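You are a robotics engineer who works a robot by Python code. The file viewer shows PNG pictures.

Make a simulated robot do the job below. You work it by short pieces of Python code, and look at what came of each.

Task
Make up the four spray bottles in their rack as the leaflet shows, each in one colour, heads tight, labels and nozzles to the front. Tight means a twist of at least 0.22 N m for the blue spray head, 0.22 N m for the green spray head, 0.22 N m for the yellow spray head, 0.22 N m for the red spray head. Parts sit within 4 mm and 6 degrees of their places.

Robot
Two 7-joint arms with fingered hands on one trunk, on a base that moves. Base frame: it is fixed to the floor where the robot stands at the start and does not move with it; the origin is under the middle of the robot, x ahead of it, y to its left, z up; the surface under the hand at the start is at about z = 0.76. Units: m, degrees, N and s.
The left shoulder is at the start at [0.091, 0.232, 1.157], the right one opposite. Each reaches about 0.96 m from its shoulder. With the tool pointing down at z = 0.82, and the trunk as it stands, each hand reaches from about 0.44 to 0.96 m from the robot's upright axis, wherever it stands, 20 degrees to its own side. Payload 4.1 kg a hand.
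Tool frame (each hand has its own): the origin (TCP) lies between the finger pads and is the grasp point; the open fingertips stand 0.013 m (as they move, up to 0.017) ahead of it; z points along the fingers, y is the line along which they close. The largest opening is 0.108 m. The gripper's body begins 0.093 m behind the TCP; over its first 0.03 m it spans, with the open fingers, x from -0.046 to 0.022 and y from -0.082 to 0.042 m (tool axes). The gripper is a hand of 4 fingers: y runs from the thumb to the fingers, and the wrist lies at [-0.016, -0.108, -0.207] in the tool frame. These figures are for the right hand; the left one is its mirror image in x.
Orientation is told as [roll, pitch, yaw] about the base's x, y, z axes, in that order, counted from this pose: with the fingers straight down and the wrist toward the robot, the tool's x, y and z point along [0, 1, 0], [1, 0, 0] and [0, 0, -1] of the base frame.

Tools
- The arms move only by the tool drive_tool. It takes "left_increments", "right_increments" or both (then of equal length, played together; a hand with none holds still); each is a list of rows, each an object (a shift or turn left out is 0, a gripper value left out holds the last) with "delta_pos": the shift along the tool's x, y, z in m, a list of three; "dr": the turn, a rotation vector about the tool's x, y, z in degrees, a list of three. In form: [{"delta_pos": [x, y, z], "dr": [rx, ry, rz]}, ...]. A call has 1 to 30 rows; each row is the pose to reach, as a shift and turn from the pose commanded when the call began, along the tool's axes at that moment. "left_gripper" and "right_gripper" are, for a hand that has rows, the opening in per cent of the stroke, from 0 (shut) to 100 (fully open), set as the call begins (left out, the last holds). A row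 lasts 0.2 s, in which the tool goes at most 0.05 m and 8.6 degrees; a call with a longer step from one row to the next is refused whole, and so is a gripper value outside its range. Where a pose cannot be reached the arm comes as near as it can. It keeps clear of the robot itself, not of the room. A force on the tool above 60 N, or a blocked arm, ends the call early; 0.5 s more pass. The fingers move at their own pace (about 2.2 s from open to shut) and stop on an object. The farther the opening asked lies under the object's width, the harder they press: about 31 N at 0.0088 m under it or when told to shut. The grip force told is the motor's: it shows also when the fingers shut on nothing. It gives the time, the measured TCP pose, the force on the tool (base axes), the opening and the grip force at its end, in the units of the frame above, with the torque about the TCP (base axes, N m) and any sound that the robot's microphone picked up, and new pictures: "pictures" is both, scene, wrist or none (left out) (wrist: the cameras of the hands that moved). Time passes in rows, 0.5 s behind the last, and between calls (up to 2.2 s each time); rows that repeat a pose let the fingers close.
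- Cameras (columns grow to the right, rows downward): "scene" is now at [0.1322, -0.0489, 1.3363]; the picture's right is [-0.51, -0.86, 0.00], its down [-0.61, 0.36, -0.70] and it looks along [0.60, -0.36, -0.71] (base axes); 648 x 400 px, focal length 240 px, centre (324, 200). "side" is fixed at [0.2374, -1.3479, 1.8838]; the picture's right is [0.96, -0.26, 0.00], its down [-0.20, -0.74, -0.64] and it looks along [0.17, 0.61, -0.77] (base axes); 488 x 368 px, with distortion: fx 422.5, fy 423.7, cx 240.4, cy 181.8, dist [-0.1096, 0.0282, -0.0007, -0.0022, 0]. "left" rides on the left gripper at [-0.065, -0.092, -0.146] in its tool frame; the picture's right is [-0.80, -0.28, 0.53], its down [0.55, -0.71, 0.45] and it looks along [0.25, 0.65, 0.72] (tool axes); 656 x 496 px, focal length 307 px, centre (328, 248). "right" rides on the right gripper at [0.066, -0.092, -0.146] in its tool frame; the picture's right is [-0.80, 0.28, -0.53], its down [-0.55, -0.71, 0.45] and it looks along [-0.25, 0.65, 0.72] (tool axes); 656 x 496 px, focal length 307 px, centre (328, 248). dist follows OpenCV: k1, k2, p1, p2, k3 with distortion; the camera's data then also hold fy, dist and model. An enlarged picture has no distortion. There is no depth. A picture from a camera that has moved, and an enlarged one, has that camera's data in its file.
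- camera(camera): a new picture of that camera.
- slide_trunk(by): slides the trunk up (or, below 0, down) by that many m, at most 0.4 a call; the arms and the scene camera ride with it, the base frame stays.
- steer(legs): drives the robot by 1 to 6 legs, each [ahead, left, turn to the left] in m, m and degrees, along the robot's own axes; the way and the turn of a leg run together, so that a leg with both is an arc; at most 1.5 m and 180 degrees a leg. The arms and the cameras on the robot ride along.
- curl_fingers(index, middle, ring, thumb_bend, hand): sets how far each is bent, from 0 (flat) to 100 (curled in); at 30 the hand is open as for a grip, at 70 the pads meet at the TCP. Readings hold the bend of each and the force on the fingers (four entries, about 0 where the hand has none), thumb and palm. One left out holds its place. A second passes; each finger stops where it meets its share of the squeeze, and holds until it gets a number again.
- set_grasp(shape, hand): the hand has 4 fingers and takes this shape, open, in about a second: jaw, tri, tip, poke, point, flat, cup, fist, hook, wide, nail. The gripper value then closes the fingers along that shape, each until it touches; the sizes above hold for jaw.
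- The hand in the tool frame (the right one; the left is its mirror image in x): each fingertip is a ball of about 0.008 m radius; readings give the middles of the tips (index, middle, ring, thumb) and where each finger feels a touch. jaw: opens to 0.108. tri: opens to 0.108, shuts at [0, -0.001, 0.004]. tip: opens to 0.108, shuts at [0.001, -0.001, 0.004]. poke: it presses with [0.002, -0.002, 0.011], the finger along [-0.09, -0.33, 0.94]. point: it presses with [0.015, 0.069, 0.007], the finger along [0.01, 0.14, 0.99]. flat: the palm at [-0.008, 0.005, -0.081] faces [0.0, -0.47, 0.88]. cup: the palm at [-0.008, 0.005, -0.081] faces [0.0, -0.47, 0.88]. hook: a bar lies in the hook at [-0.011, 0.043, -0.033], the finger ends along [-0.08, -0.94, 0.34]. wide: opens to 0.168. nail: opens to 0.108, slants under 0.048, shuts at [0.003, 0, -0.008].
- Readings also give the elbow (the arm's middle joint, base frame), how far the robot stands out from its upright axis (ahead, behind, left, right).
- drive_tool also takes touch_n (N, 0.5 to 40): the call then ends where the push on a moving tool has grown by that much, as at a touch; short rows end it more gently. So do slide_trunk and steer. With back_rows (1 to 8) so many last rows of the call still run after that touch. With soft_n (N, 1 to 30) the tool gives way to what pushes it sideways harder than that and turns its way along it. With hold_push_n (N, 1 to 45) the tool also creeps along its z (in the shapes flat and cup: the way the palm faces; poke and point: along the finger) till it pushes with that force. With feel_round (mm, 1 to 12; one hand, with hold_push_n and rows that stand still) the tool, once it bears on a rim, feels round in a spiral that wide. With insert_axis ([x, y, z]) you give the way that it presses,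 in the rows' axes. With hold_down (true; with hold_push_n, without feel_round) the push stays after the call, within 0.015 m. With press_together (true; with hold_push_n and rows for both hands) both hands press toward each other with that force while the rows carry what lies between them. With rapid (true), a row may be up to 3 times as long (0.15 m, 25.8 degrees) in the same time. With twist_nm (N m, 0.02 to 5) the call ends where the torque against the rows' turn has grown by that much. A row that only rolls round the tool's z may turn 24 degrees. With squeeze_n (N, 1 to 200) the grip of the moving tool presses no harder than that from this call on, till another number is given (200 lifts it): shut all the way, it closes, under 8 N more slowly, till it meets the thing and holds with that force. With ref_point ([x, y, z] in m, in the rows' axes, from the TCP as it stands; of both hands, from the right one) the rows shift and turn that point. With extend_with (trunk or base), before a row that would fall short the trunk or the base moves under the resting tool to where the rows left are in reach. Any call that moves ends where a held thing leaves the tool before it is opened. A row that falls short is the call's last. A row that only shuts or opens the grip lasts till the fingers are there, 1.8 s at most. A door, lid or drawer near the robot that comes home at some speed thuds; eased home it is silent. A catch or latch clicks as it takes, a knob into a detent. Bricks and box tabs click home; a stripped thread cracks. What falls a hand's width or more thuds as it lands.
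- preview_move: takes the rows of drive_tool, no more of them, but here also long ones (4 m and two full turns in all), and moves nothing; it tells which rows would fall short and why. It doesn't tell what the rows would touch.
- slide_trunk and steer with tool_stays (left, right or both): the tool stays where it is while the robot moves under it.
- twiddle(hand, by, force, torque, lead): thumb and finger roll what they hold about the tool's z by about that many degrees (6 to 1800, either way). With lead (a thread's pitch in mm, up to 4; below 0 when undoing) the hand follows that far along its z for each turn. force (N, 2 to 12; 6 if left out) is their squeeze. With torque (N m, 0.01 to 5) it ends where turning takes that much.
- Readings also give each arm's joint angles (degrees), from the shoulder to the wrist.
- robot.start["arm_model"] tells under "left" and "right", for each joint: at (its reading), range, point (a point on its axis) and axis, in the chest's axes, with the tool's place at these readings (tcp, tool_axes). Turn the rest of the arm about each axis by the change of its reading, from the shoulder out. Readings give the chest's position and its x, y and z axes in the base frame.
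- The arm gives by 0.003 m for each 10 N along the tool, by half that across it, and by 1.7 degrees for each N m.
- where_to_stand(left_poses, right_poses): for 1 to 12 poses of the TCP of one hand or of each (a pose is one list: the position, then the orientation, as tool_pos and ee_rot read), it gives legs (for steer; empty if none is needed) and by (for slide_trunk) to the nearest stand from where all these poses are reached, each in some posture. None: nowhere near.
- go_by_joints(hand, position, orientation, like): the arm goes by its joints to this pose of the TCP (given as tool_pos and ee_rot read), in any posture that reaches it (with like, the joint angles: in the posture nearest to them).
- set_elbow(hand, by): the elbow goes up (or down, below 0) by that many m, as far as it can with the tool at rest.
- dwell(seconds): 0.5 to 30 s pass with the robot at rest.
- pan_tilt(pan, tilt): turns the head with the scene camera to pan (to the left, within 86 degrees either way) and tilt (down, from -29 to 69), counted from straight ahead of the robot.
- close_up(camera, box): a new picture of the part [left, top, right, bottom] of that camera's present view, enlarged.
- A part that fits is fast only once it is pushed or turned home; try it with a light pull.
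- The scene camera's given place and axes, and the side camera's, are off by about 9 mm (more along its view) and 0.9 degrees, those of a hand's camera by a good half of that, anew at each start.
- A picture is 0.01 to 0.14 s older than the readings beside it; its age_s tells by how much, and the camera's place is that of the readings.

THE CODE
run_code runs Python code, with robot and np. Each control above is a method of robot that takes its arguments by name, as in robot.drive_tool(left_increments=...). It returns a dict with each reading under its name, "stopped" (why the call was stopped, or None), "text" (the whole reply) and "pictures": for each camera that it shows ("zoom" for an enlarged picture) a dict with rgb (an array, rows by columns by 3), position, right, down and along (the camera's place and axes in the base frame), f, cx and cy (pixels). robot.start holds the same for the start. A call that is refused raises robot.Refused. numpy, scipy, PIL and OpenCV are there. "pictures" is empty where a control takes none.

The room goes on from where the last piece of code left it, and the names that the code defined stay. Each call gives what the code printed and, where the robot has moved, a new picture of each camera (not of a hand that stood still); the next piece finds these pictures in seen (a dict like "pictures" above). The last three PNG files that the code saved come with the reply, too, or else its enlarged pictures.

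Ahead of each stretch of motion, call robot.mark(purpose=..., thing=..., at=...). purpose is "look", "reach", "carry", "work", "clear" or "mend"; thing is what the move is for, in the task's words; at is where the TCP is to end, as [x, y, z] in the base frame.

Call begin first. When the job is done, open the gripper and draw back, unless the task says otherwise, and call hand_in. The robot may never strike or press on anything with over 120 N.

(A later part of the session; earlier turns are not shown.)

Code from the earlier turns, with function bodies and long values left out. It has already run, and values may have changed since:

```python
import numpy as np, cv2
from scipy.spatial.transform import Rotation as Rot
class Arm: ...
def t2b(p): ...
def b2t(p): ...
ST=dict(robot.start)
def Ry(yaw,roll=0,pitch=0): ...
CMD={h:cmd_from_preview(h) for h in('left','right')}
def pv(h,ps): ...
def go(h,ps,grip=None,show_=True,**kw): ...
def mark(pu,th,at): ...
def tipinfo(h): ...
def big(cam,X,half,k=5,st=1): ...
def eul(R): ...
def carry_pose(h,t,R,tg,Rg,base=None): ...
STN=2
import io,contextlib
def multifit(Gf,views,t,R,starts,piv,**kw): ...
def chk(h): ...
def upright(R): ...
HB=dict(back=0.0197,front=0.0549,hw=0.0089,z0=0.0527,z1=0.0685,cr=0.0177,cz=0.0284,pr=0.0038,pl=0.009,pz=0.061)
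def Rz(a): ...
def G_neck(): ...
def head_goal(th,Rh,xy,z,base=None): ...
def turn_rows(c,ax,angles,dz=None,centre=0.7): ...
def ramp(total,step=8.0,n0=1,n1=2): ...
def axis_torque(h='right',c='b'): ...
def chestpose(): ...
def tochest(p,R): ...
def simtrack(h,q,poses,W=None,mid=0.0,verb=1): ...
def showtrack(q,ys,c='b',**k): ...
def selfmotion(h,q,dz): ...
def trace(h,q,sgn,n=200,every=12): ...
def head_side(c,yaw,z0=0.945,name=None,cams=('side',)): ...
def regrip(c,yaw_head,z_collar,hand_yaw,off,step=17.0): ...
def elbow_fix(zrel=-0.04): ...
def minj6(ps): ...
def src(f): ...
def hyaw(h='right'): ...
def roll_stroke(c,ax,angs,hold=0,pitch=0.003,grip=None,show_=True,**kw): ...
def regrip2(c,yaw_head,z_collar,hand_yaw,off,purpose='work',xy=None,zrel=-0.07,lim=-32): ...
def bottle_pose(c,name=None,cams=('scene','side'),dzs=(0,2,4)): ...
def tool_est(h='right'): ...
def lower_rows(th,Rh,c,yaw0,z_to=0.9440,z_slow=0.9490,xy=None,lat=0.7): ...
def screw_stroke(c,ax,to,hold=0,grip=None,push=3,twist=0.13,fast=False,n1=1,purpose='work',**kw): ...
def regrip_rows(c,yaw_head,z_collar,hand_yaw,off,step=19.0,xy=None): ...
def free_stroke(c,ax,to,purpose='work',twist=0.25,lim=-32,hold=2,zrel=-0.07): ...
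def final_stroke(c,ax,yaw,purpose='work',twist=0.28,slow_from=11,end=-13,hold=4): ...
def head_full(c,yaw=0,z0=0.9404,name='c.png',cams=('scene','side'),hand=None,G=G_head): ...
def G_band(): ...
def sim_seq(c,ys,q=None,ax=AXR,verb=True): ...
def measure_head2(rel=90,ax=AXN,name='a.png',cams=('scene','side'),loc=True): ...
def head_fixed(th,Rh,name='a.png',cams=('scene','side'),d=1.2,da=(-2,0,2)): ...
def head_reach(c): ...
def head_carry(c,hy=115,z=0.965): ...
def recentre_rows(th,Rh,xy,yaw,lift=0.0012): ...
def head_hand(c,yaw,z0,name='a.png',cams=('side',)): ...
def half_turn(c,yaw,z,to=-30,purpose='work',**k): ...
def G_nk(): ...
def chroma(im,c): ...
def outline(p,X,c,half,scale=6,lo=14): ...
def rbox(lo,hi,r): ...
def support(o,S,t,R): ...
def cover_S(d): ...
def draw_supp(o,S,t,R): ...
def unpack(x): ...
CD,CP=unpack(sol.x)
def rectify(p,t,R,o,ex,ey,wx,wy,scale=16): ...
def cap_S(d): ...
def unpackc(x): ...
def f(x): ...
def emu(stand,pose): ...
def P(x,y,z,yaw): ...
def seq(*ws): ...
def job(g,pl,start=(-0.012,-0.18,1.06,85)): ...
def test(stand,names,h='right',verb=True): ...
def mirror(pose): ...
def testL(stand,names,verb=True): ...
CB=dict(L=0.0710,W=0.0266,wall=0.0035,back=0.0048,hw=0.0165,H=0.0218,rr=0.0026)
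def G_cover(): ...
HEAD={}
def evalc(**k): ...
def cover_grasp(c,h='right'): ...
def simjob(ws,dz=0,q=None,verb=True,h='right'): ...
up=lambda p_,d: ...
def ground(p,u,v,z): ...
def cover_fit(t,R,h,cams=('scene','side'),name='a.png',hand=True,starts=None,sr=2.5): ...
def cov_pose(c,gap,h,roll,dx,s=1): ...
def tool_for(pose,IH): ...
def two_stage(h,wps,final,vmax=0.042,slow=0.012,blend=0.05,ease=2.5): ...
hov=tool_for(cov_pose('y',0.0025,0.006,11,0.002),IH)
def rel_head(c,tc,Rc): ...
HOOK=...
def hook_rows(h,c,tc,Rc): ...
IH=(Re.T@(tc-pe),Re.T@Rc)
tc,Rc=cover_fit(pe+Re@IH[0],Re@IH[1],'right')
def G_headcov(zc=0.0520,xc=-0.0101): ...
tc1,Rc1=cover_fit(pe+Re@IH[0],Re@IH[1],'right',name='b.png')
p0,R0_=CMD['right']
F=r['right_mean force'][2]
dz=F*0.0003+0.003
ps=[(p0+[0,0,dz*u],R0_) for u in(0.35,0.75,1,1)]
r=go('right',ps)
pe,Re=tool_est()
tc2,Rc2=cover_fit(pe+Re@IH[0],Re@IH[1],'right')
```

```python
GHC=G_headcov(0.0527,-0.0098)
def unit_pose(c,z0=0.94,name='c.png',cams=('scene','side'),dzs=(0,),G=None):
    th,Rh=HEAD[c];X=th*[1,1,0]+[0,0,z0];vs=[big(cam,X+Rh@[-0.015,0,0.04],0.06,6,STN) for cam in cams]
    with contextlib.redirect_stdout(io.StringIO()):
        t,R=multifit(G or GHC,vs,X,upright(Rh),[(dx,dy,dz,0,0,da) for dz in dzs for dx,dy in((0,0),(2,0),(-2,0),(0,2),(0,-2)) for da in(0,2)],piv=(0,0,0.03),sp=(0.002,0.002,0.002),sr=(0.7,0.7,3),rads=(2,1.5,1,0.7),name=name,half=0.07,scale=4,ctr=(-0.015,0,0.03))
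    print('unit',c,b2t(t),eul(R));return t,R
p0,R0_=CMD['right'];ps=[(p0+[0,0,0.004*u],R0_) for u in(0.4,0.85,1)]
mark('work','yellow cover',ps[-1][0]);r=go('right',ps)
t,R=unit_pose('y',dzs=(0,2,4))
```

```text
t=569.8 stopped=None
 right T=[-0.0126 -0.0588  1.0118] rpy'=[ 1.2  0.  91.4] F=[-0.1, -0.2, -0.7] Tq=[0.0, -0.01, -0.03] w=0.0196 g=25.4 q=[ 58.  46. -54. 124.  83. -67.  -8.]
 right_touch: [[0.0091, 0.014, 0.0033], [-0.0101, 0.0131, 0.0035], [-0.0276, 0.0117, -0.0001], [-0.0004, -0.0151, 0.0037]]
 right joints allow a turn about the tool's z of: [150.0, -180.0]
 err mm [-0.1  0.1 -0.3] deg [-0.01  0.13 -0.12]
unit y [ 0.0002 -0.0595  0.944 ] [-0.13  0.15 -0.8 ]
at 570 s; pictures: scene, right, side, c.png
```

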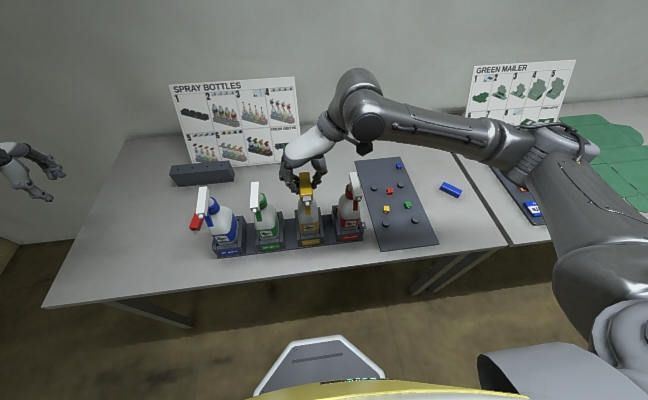

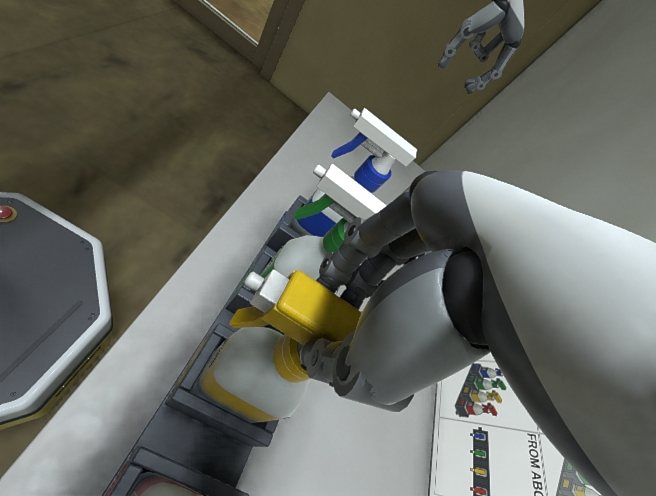

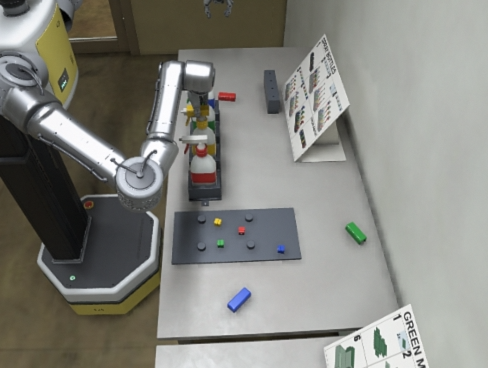

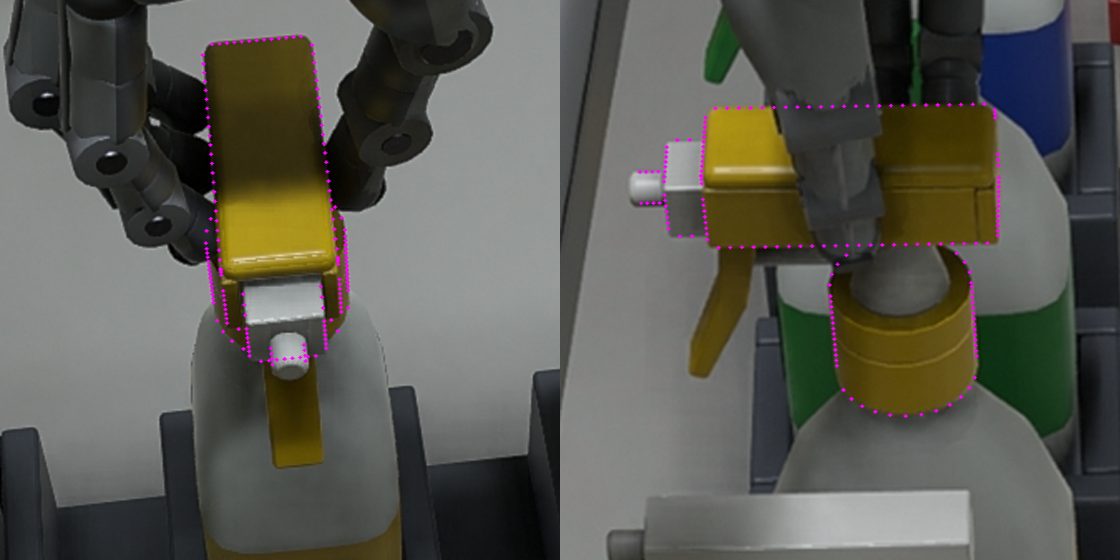

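```python
p0,R0_=CMD['right'];ps=[(p0-[0,0,0.0043*u],R0_) for u in(0.5,0.9,1)]
mark('work','yellow cover',ps[-1][0]);r=go('right',ps)
gb=cover_grasp('b');p0,R0_=CMD['right']
wps=[(p0*[1,1,0]+[0,0,1.065],R0_),(t2b([0.08,-0.36,1.04]),Ry(10)),up(gb,0.09)]
ps=[CMD['right']]*2+two_stage('right',wps,gb,vmax=0.045,slow=0.018,blend=[0.02,0.12,0.035,0]);print(len(ps));assert pv('right',ps)
o=simtrack('right',np.radians(ST['right_joint angles']),ps)
for x,p_ in list(zip(o,ps))[1::2]:print(b2t(p_[0]),x[0].round())
if max(x[0][5] for x in o)<-30 and len(ps)<=30:
    mark('reach','blue cover',gb[0]);r=go('right',ps,grip=46);chk('right')
    tc,Rc=cover_fit(*CP['b'],'right',cams=('scene','side'));HEAD['y']=unit_pose('y')
```

```text
t=570.9 stopped=None
 right T=[-0.0107 -0.0581  1.0084] rpy'=[ 1.2  0.  91.4] F=[0.0, -0.4, -1.0] Tq=[-0.01, -0.01, 0.02] w=0.0195 g=24.8 q=[ 57.  45. -54. 124.  83. -67.  -9.]
 right_touch: [[0.0091, 0.0133, 0.0039], [-0.0102, 0.0132, 0.0037], [-0.0283, 0.0119, -0.0004], [-0.0009, -0.0146, 0.0028]]
 right joints allow a turn about the tool's z of: [150.0, -180.0]
 err mm [1.8 0.9 0.6] deg [-0.01  0.13 -0.12]
29
29 rows: every row is in reach
[-0.0124 -0.0589  1.0078] [ 57.  45. -54. 124.  83. -66.  -9.]
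[-0.0104 -0.0655  1.061 ] [ 61.  48. -51. 125.  88. -69.  -6.]
[ 0.0076 -0.1243  1.0596] [ 56.  56. -48. 129.  81. -66.   6.]
[ 0.0256 -0.183   1.0547] [ 51.  62. -46. 131.  73. -65.  17.]
[ 0.0437 -0.2417  1.0498] [ 45.  68. -43. 132.  65. -65.  29.]
[ 0.0606 -0.3008  1.0408] [ 40.  71. -41. 130.  58. -65.  40.]
[ 0.0746 -0.3613  1.0212] [ 35.  73. -40. 127.  50. -67.  51.]
[ 0.085  -0.4234  0.9879] [ 29.  73. -39. 122.  42. -68.  62.]
[ 0.0913 -0.4872  0.9397] [ 24.  71. -39. 114.  34. -69.  72.]
[ 0.097  -0.5505  0.8898] [ 22.  67. -39. 103.  29. -70.  80.]
[ 0.0999 -0.5831  0.839 ] [ 21.  62. -40.  94.  25. -68.  84.]
[ 0.0999 -0.5838  0.8027] [ 21.  59. -41.  89.  22. -65.  85.]
[ 0.0999 -0.5838  0.7835] [ 21.  57. -42.  86.  21. -63.  85.]
[ 0.0999 -0.5838  0.7758] [ 21.  57. -42.  85.  20. -62.  85.]
t=578.4 stopped=None
 right T=[ 0.1002 -0.5844  0.7728] rpy'=[ -0.3  -0.1 -45.4] F=[0.4, 0.0, 0.8] Tq=[-0.03, -0.02, 0.04] w=0.0494 g=0.2 q=[ 20.  57. -42.  86.  20. -63.  86.]
 right joints allow a turn about the tool's z of: [100.0, -50.0]
 err mm [ 0.2 -0.6 -0.7] deg [-0.28  0.14  0.08]
 cam-cmd [-1.3 -0.2  0.1] [-0.23  0.14  0.18] read-cmd [ 0.2 -0.6 -0.7] [-0.28  0.14  0.08]
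 scores [66, 65, 65, 65, 65, 65, 65, 65, 64, 64, 64, 64, 64, 64, 63, 63, 63, 63, 63, 62, 62]
 fit n [29, 34, 43] med 0.68 shift mm [-0.4 -0.2  0.4] rot [ 0.3 -0.2  0.5] sd [0.2 0.2 0.2] [0.7 0.9 0.3]
cover [ 0.0955 -0.5842  0.7577] [  -0.85    4.06 -133.41]
unit y [-0.0001 -0.0596  0.94  ] [ 0.03  0.05 -0.13]
at 578 s; pictures: scene, right, side, a.png, c.png
```

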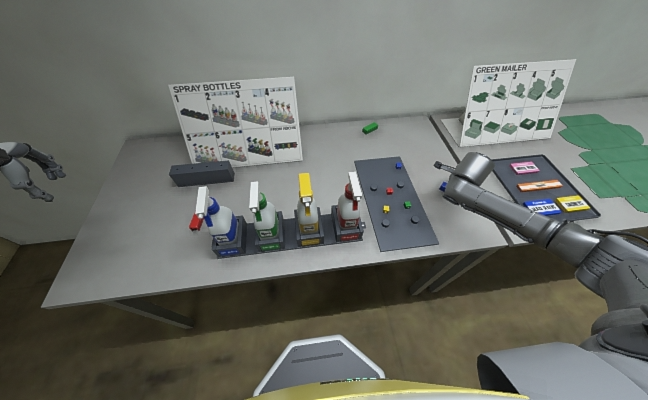

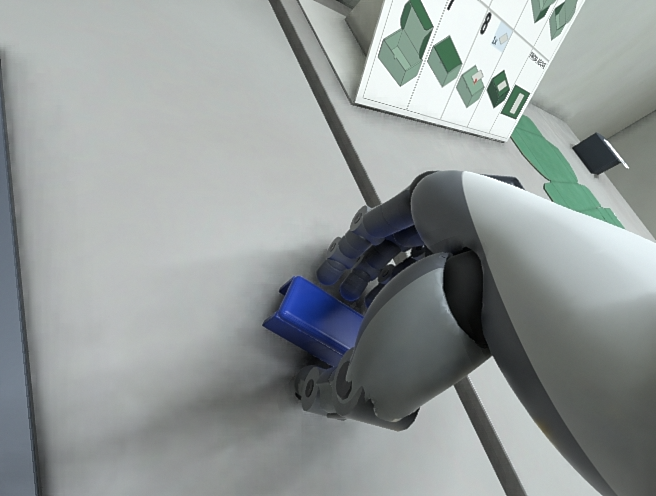

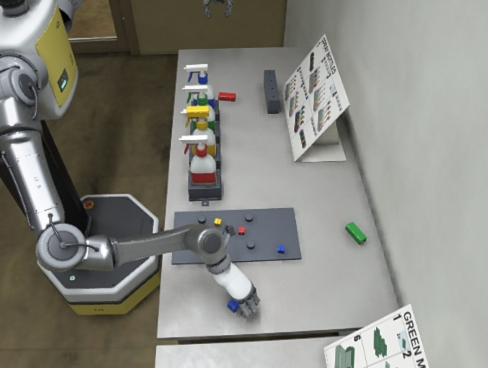

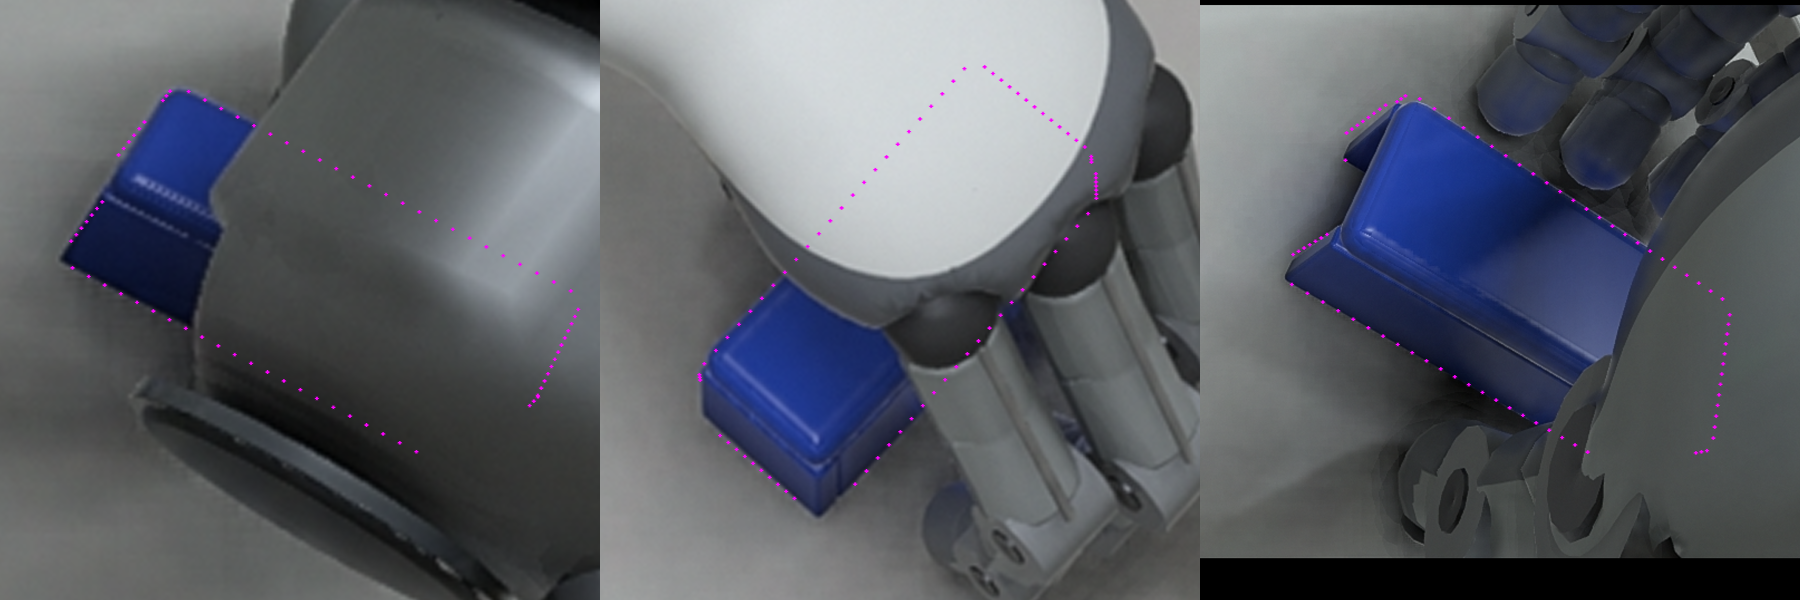

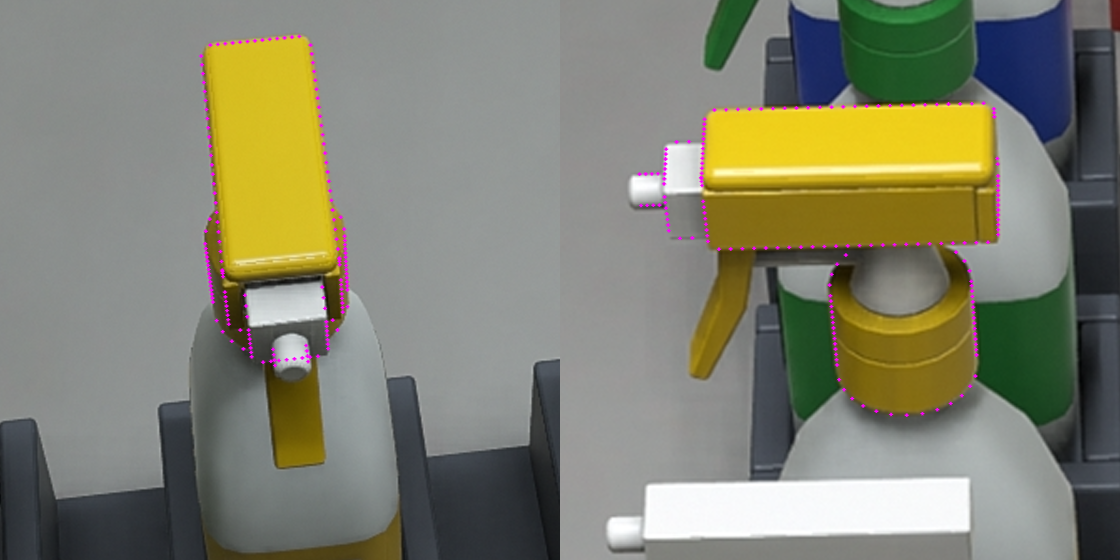

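```python
IH0=(np.array([-0.0037,-0.0003,0.0157]),Ry(90).T@Rz(-2.6))
mark('reach','blue cover',CMD['right'][0])
r=go('right',[CMD['right']]*4,grip=0,squeeze_n=25);tipinfo('right')
assert 0.016<r['right_width']<0.028
pe,Re=tool_est();tc,Rc=cover_fit(pe+Re@IH0[0],Re@IH0[1],'right',cams=('side',),sr=(0.5,0.5,3),name='b.png')
IH=(Re.T@(tc-pe),Re.T@Rc);print(IH[0])
HEAD['b']=head_full('b',3,name=None)
hov=tool_for(cov_pose('b',0.0025,0.006,11,0.002),IH)
wps=[up(CMD['right'],0.1),(t2b([0.08,-0.36,1.07]),Ry(10)),(hov[0]*[1,1,0]+[0,0,1.072],hov[1])]
ps=two_stage('right',wps,hov,vmax=0.048,blend=[0.05,0.12,0.02,0]);print(len(ps));assert pv('right',ps)
o=simtrack('right',np.radians(ST['right_joint angles']),ps)
for x,p_ in list(zip(o,ps))[1::2]:print(b2t(p_[0]),x[0].round())
```

```text
t=580.5 stopped=None
 right T=[ 0.1    -0.5836  0.7726] rpy'=[ -0.3  -0.2 -45.4] F=[-1.0, -0.1, 1.3] Tq=[0.03, -0.02, -0.03] w=0.0215 g=25.3 q=[ 20.  57. -42.  86.  20. -63.  86.]
 left_mean force: [0.25, -0.01, 0.1]
 right_mean force: [0.03, 0.16, 1.03]
 right_touch: [[0.0087, 0.0107, 0.0045], [-0.0088, 0.0095, 0.0036], [-0.0267, 0.0089, 0.0001], [-0.0011, -0.0172, 0.0024]]
 right joints allow a turn about the tool's z of: [100.0, -50.0]
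 err mm [ 0.1  0.2 -0.9] deg [-0.35  0.07  0.08]
 tips [[0.009, 0.0157, 0.0048], [-0.0095, 0.0155, 0.0041], [-0.0278, 0.0153, -0.0005], [-0.0014, -0.0219, 0.003]] ff [12.5, 6.5, 2.0, 0.0, 21.0, 0.0] bend [64.0, 64.0, 65.0, 59.0]
 scores [49, 48, 47, 47, 47, 47, 39, 39, 38, 37, 37, 36, 35, 35, 35, 34, 34, 34, 34, 34, 33]
 fit n [27, 36] med 0.55 shift mm [-0.   0.1  0.4] rot [0.1 0.1 0.3] sd [0.1 0.2 0.3] [0.4 0.5 0.3]
cover [ 0.0956 -0.5837  0.7591] [  -0.26   -0.17 -138.6 ]
[-0.0039 -0.0032  0.0141]
head b [0.0005 0.1806 0.9399] [ 0.26 -0.15  3.22]
28
28 rows: every row is in reach
[ 0.0999 -0.5837  0.8284] [ 21.  61. -40.  93.  24. -68.  84.]
[ 0.0964 -0.5436  0.9088] [ 23.  68. -38. 106.  31. -72.  79.]
[ 0.0907 -0.4803  0.9643] [ 26.  72. -37. 116.  37. -71.  70.]
[ 0.0846 -0.4156  1.0176] [ 32.  74. -37. 124.  46. -71.  60.]
[ 0.0753 -0.3404  1.0548] [ 40.  72. -39. 129.  54. -73.  51.]
[ 0.0618 -0.2518  1.0702] [ 48.  64. -43. 131.  59. -76.  44.]
[ 0.0462 -0.1591  1.0707] [ 56.  54. -48. 130.  61. -79.  38.]
[ 0.0306 -0.0663  1.0711] [ 63.  43. -53. 126.  65. -80.  32.]
[0.0149 0.0265 1.0714] [ 70.  31. -57. 118.  70. -79.  23.]
[-0.0001  0.1159  1.0717] [ 76.  19. -59. 106.  75. -78.  11.]
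[-0.0103  0.1763  1.0705] [ 81.  11. -60.  95.  80. -78.   1.]
[-0.0121  0.1873  1.0466] [ 80.   9. -62.  93.  79. -76.  -2.]
[-0.0121  0.1873  1.0347] [ 79.   8. -63.  92.  78. -75.  -2.]
[-0.0121  0.1873  1.0295] [ 78.   8. -63.  92.  78. -75.  -2.]
at 580 s; pictures: scene, right, side, b.png
```

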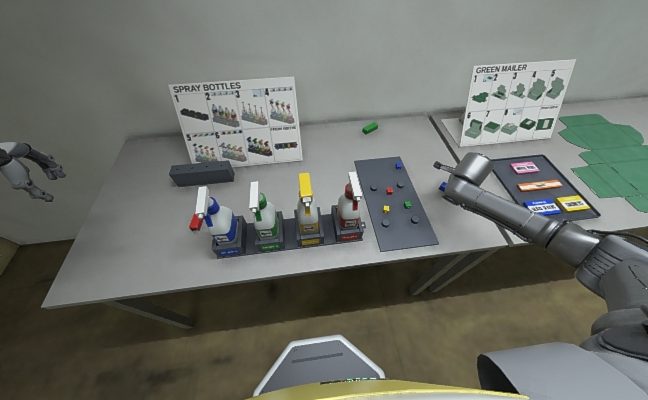

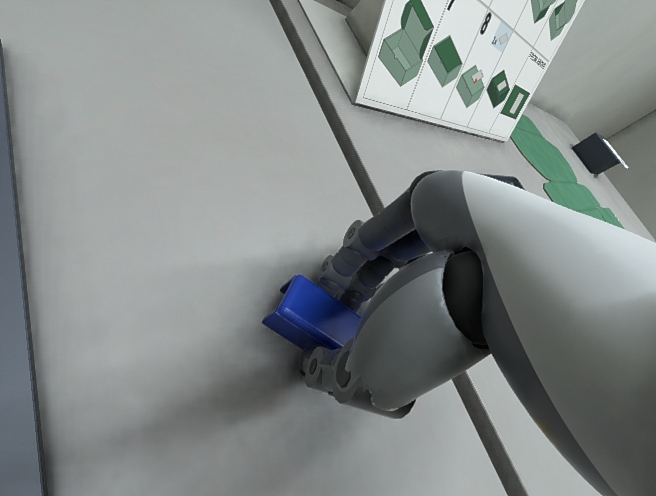

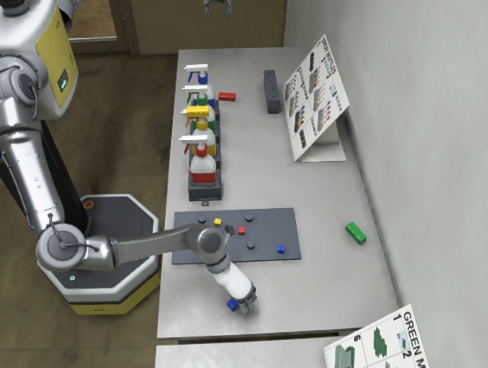

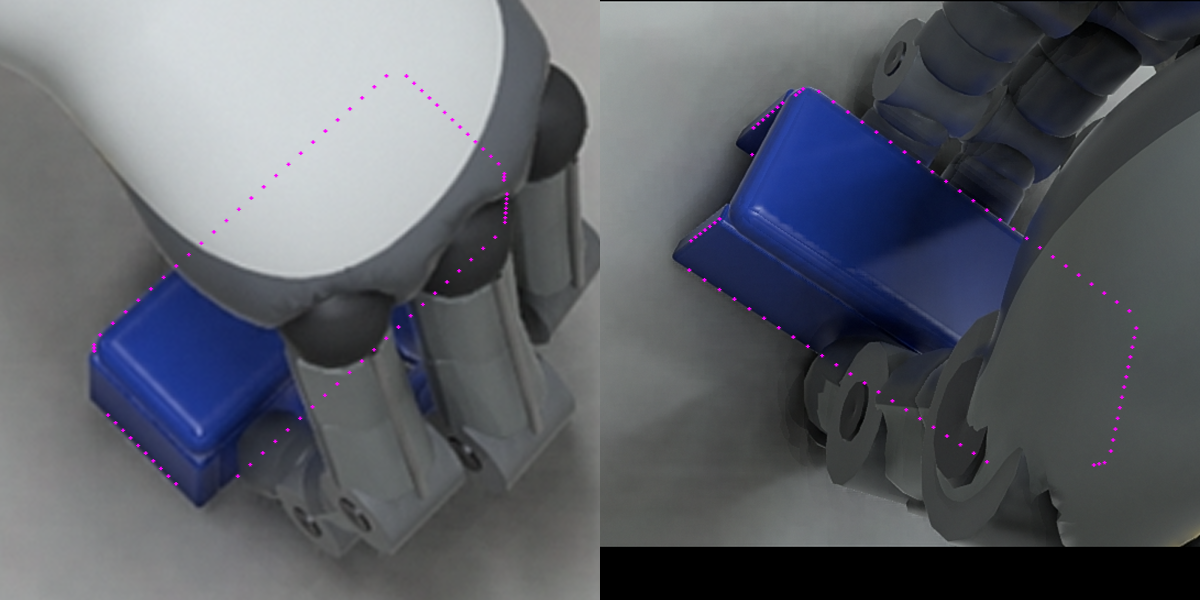

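```python
IH=(IH[0]+[0,0,0.001],IH[1]);hov=tool_for(cov_pose('b',0.0025,0.006,11,0.002),IH)
wps=[up(CMD['right'],0.1),(t2b([0.08,-0.36,1.07]),Ry(10)),(hov[0]*[1,1,0]+[0,0,1.072],hov[1])]
ps=two_stage('right',wps,hov,vmax=0.048,blend=[0.05,0.12,0.02,0]);assert pv('right',ps)
mark('carry','blue cover',hov[0])
r=go('right',ps);chk('right');tipinfo('right')
pe,Re=tool_est();tc,Rc=cover_fit(pe+Re@IH[0],Re@IH[1],'right');rel_head('b',tc,Rc);rel_head('b',*cov_pose('b',0.0025,0.006,11,0.002))
```

```text
28 rows: every row is in reach
t=587.3 stopped=None
 right T=[-0.0125  0.1889  1.0303] rpy'=[ 0.6 10.7 96.5] F=[-0.4, -0.9, 0.2] Tq=[-0.02, 0.01, 0.02] w=0.0168 g=24.4 q=[ 78.   8. -63.  93.  77. -76.  -1.]
 right_touch: [[0.0091, 0.0113, 0.004], [-0.0101, 0.0102, 0.0039], [-0.0278, 0.0093, -0.0001], [-0.0004, -0.0173, 0.0027]]
 right joints allow a turn about the tool's z of: [150.0, -70.0]
 err mm [-0.4  1.4 -0.2] deg [-0.08  0.    0.03]
 cam-cmd [ 0.8  0.2 -0.4] [-0.24 -0.08  0.14] read-cmd [-0.4  1.4 -0.2] [-0.08  0.    0.03]
 tips [[0.0099, 0.0148, 0.0043], [-0.0103, 0.0148, 0.0049], [-0.0282, 0.0142, 0.0004], [-0.0014, -0.0219, 0.003]] ff [13.3, 7.2, 3.9, 0.1, 24.1, 0.0] bend [64.0, 65.0, 66.0, 58.0]
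 scores [77, 76, 74, 74, 73, 72, 72, 72, 72, 72, 72, 72, 72, 71, 71, 70, 69, 68, 67, 52, 48]
 fit n [57, 36, 29] med 0.68 shift mm [ 0.1  0.1 -0.1] rot [ 0.1 -0.1  0.1] sd [0.2 0.2 0.2] [0.8 0.5 0.3]
cover [-0.0065  0.1837  1.0156] [-10.88  -1.53   2.27]
 in head frame mm [-6.8  3.4 75.7] rot [-10.9  -1.5  -1. ]
 in head frame mm [-8.1  1.8 76.4] rot [-11.   0.   0.]
at 587 s; pictures: scene, right, side, a.png
```

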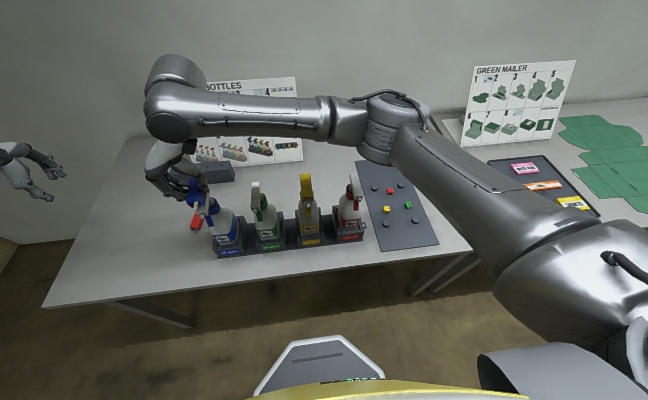

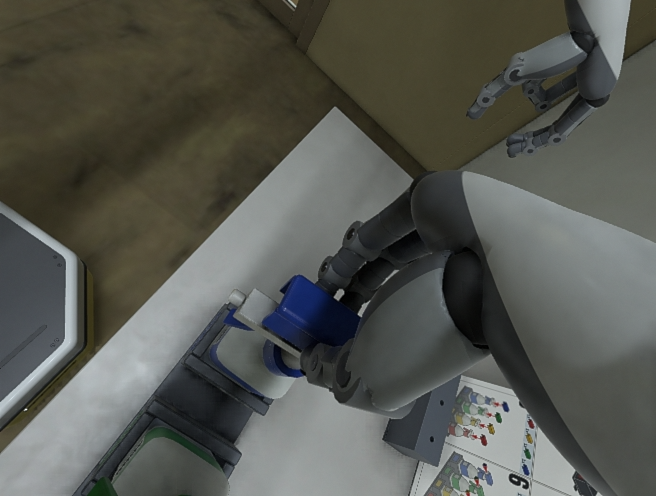

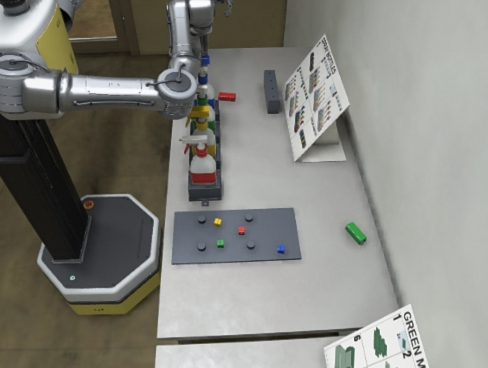

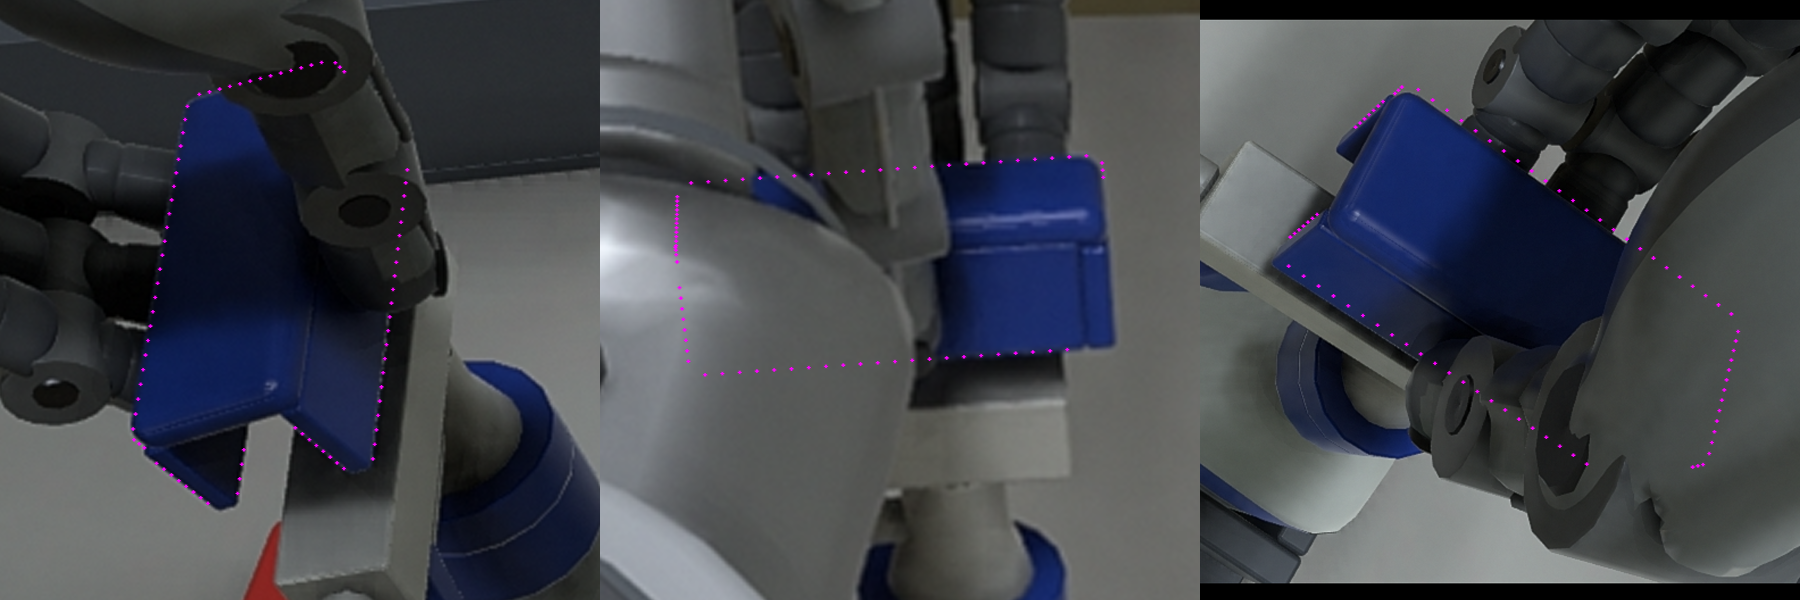

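```python
IH=(Re.T@(tc-pe),Re.T@Rc)
ps=hook_rows('right','b',tc,Rc)[:12];assert pv('right',ps)
mark('carry','blue cover',ps[-1][0])
r=go('right',ps,touch_n=5);chk('right')
pe,Re=tool_est();tc,Rc=cover_fit(pe+Re@IH[0],Re@IH[1],'right');rel_head('b',tc,Rc);bottle_pose('b','b.png',cams=('scene',))
```

```text
12 rows: every row is in reach
t=590.2 stopped=None
 right T=[-0.0126  0.1821  1.0139] rpy'=[ 1.3 -0.1 97.7] F=[0.2, 0.0, 0.1] Tq=[-0.02, 0.01, -0.01] w=0.0176 g=25.0 q=[ 70.  12. -61.  98.  76. -68.  -6.]
 right_touch: [[0.0091, 0.0102, 0.0037], [-0.0104, 0.0098, 0.0052], [-0.0266, 0.0084, 0.0001], [-0.0009, -0.0177, 0.0027]]
 right joints allow a turn about the tool's z of: [170.0, -100.0]
 err mm [ 2.   1.2 -0.5] deg [-0.23 -0.03  0.07]
 cam-cmd [1.9 0.4 0. ] [-0.46 -0.2   0.2 ] read-cmd [ 2.   1.2 -0.5] [-0.23 -0.03  0.07]
 scores [104, 104, 103, 103, 103, 103, 103, 103, 103, 103, 103, 103, 102, 102, 102, 102, 102, 102, 102, 102, 102]
 fit n [58, 54, 35] med 0.61 shift mm [ 0. -0.  0.] rot [-0.4 -0.1 -0.1] sd [0.2 0.2 0.2] [0.9 0.5 0.3]
cover [-0.0089  0.1793  0.9988] [-2.48  0.56  4.41]
 in head frame mm [-9.4 -0.8 58.9] rot [-2.5  0.6  1.2]
bottle b band centre [-0.0001  0.1805  0.8562] dz 0.5 [ 0.13 -0.05 -1.3 ]
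at 590 s; pictures: scene, right, side, a.png, b.png
```

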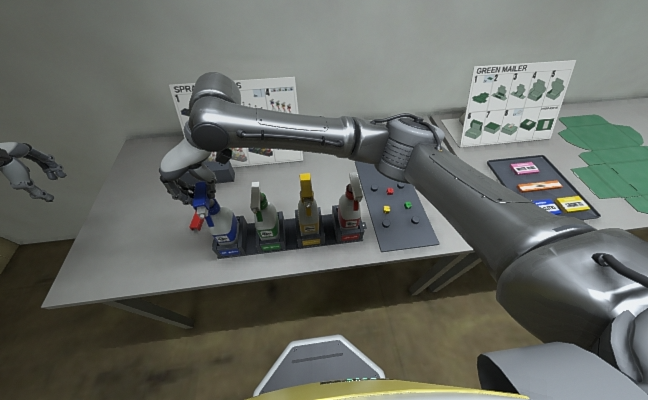

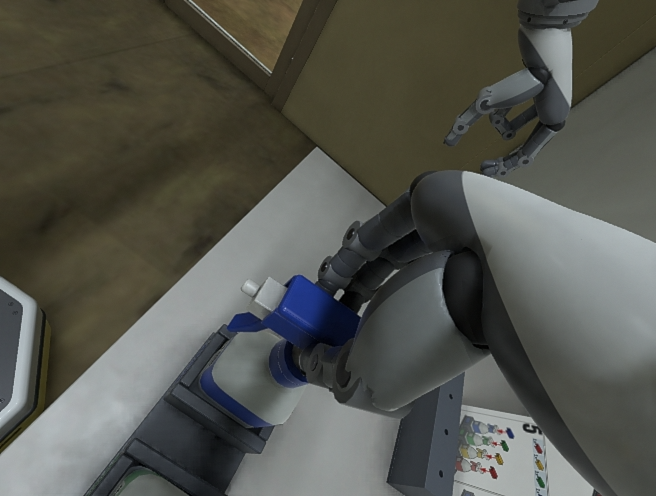

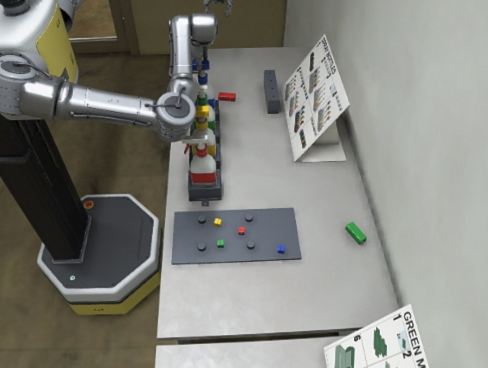

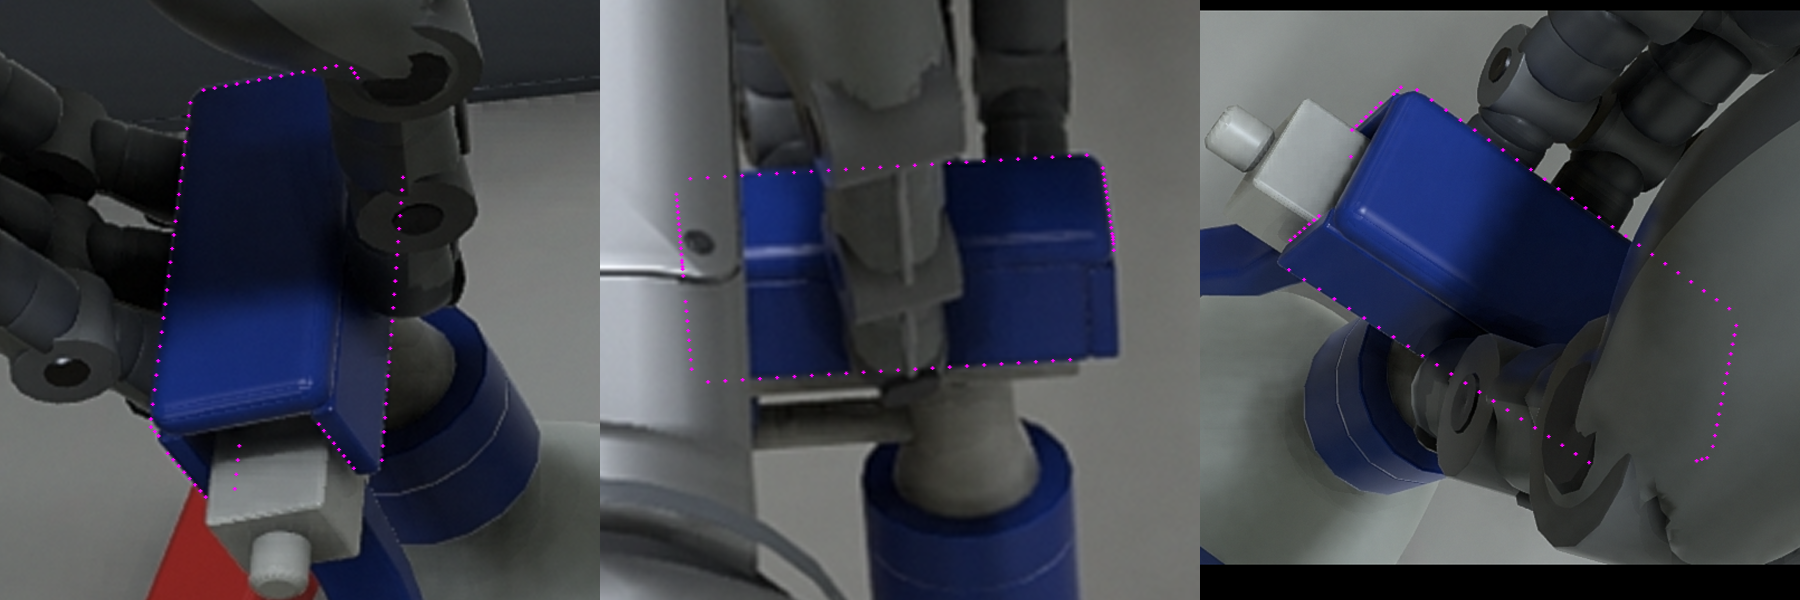

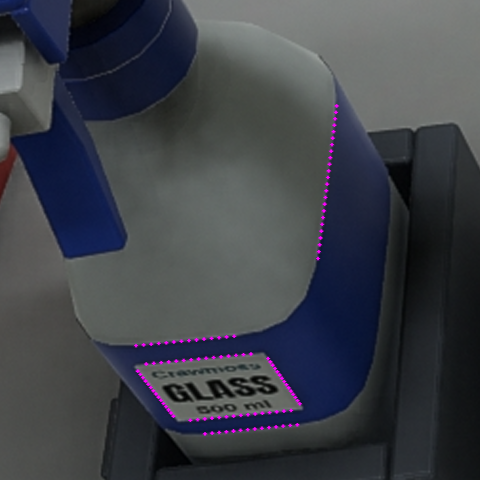

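```python
def G_front():
    G=Model();fr=G.frame(0,0,0,0);h=HB
    G.box('bar.b',fr,[-h['front'],-h['hw'],h['z0']],[-0.047,h['hw'],h['z1']],0.0003,skipbottom=False)
    G.box('col.c',fr,[-h['cr'],-h['cr'],0.0],[h['cr'],h['cr'],h['cz']],h['cr']);G.prims[-1]['axis']=2
    G.circ('col.b',fr,[0,0,0],h['cr'],'near')
    G.box('pin.p',fr,[-h['front']-h['pl'],-h['pr'],h['pz']-h['pr']],[-h['front'],h['pr'],h['pz']+h['pr']],h['pr'],skipbottom=False);G.prims[-1]['axis']=0
    return G
pc,Rc_=CMD['right'];ax=Rc_.T@(HEAD['b'][0]*[1,1,0]+[0,0,pc[2]]-pc)
angs=np.r_[1.5,3.5,5.3,np.arange(6.6,15,1.1)]
ps=turn_rows('b',ax,angs,centre=0)
mark('work','blue spray head',ps[-1][0])
r=go('right',ps,twist_nm=0.39);tipinfo('right');print(' torque',round(axis_torque('right','b'),3))
pe,Re=tool_est();tc,Rc=cover_fit(pe+Re@IH[0],Re@IH[1]@Rot.from_euler('z',4,degrees=True).as_matrix(),'right');rel_head('b',tc,Rc);bottle_pose('b','b.png',cams=('scene',))
t,R=head_full('b',1,G=G_front)
```

```text
t=592.3 stopped=stopped in row 6 (right hand): the torque grew by the amount asked; the commanded pose is now the measured one
 right T=[-0.014   0.1836  1.0146] rpy'=[ 1.4 -0.1 89.7] F=[0.3, 0.4, 0.9] Tq=[0.0, -0.06, 0.36] w=0.017 g=24.7 q=[ 70.  13. -62. 101.  69. -67.   6.]
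 right_touch: [[0.01, 0.0084, 0.0039], [-0.0088, 0.0104, 0.0029], [-0.0276, 0.0109, 0.0001], [-0.0013, -0.0165, 0.0027]]
 right joints allow a turn about the tool's z of: [160.0, -110.0]
 stopped in row 6 (right hand): the torque grew by the amount asked; the commanded pose is now the measured one
 err mm [ 0.  -1.   0.2] deg [-0.23  0.12  6.37]
 tips [[0.0086, 0.0134, 0.0035], [-0.009, 0.0153, 0.0043], [-0.0281, 0.0153, 0.0], [-0.0006, -0.0232, 0.0031]] ff [10.9, 6.6, 5.2, 0.0, 23.0, 0.0] bend [66.0, 65.0, 65.0, 58.0]
 torque 0.358
 scores [88, 88, 87, 87, 87, 87, 87, 86, 86, 86, 86, 85, 85, 85, 85, 85, 85, 85, 85, 85, 84]
 fit n [50, 60, 38] med 0.97 shift mm [-0.  0. -0.] rot [-0.2  0.   0. ] sd [0.2 0.2 0.2] [0.9 0.5 0.3]
cover [-0.0096  0.1799  0.9982] [-1.38  0.95  1.32]
 in head frame mm [-10.1  -0.1  58.3] rot [-1.4  0.9 -1.9]
bottle b band centre [-0.0007  0.1804  0.8566] dz 0.9 [ 0.12 -0.35 -1.89]
head b [-0.0008  0.1805  0.941 ] [ 0.19 -0.83  2.48]
at 592 s; pictures: scene, right, side, a.png, b.png, c.png
```

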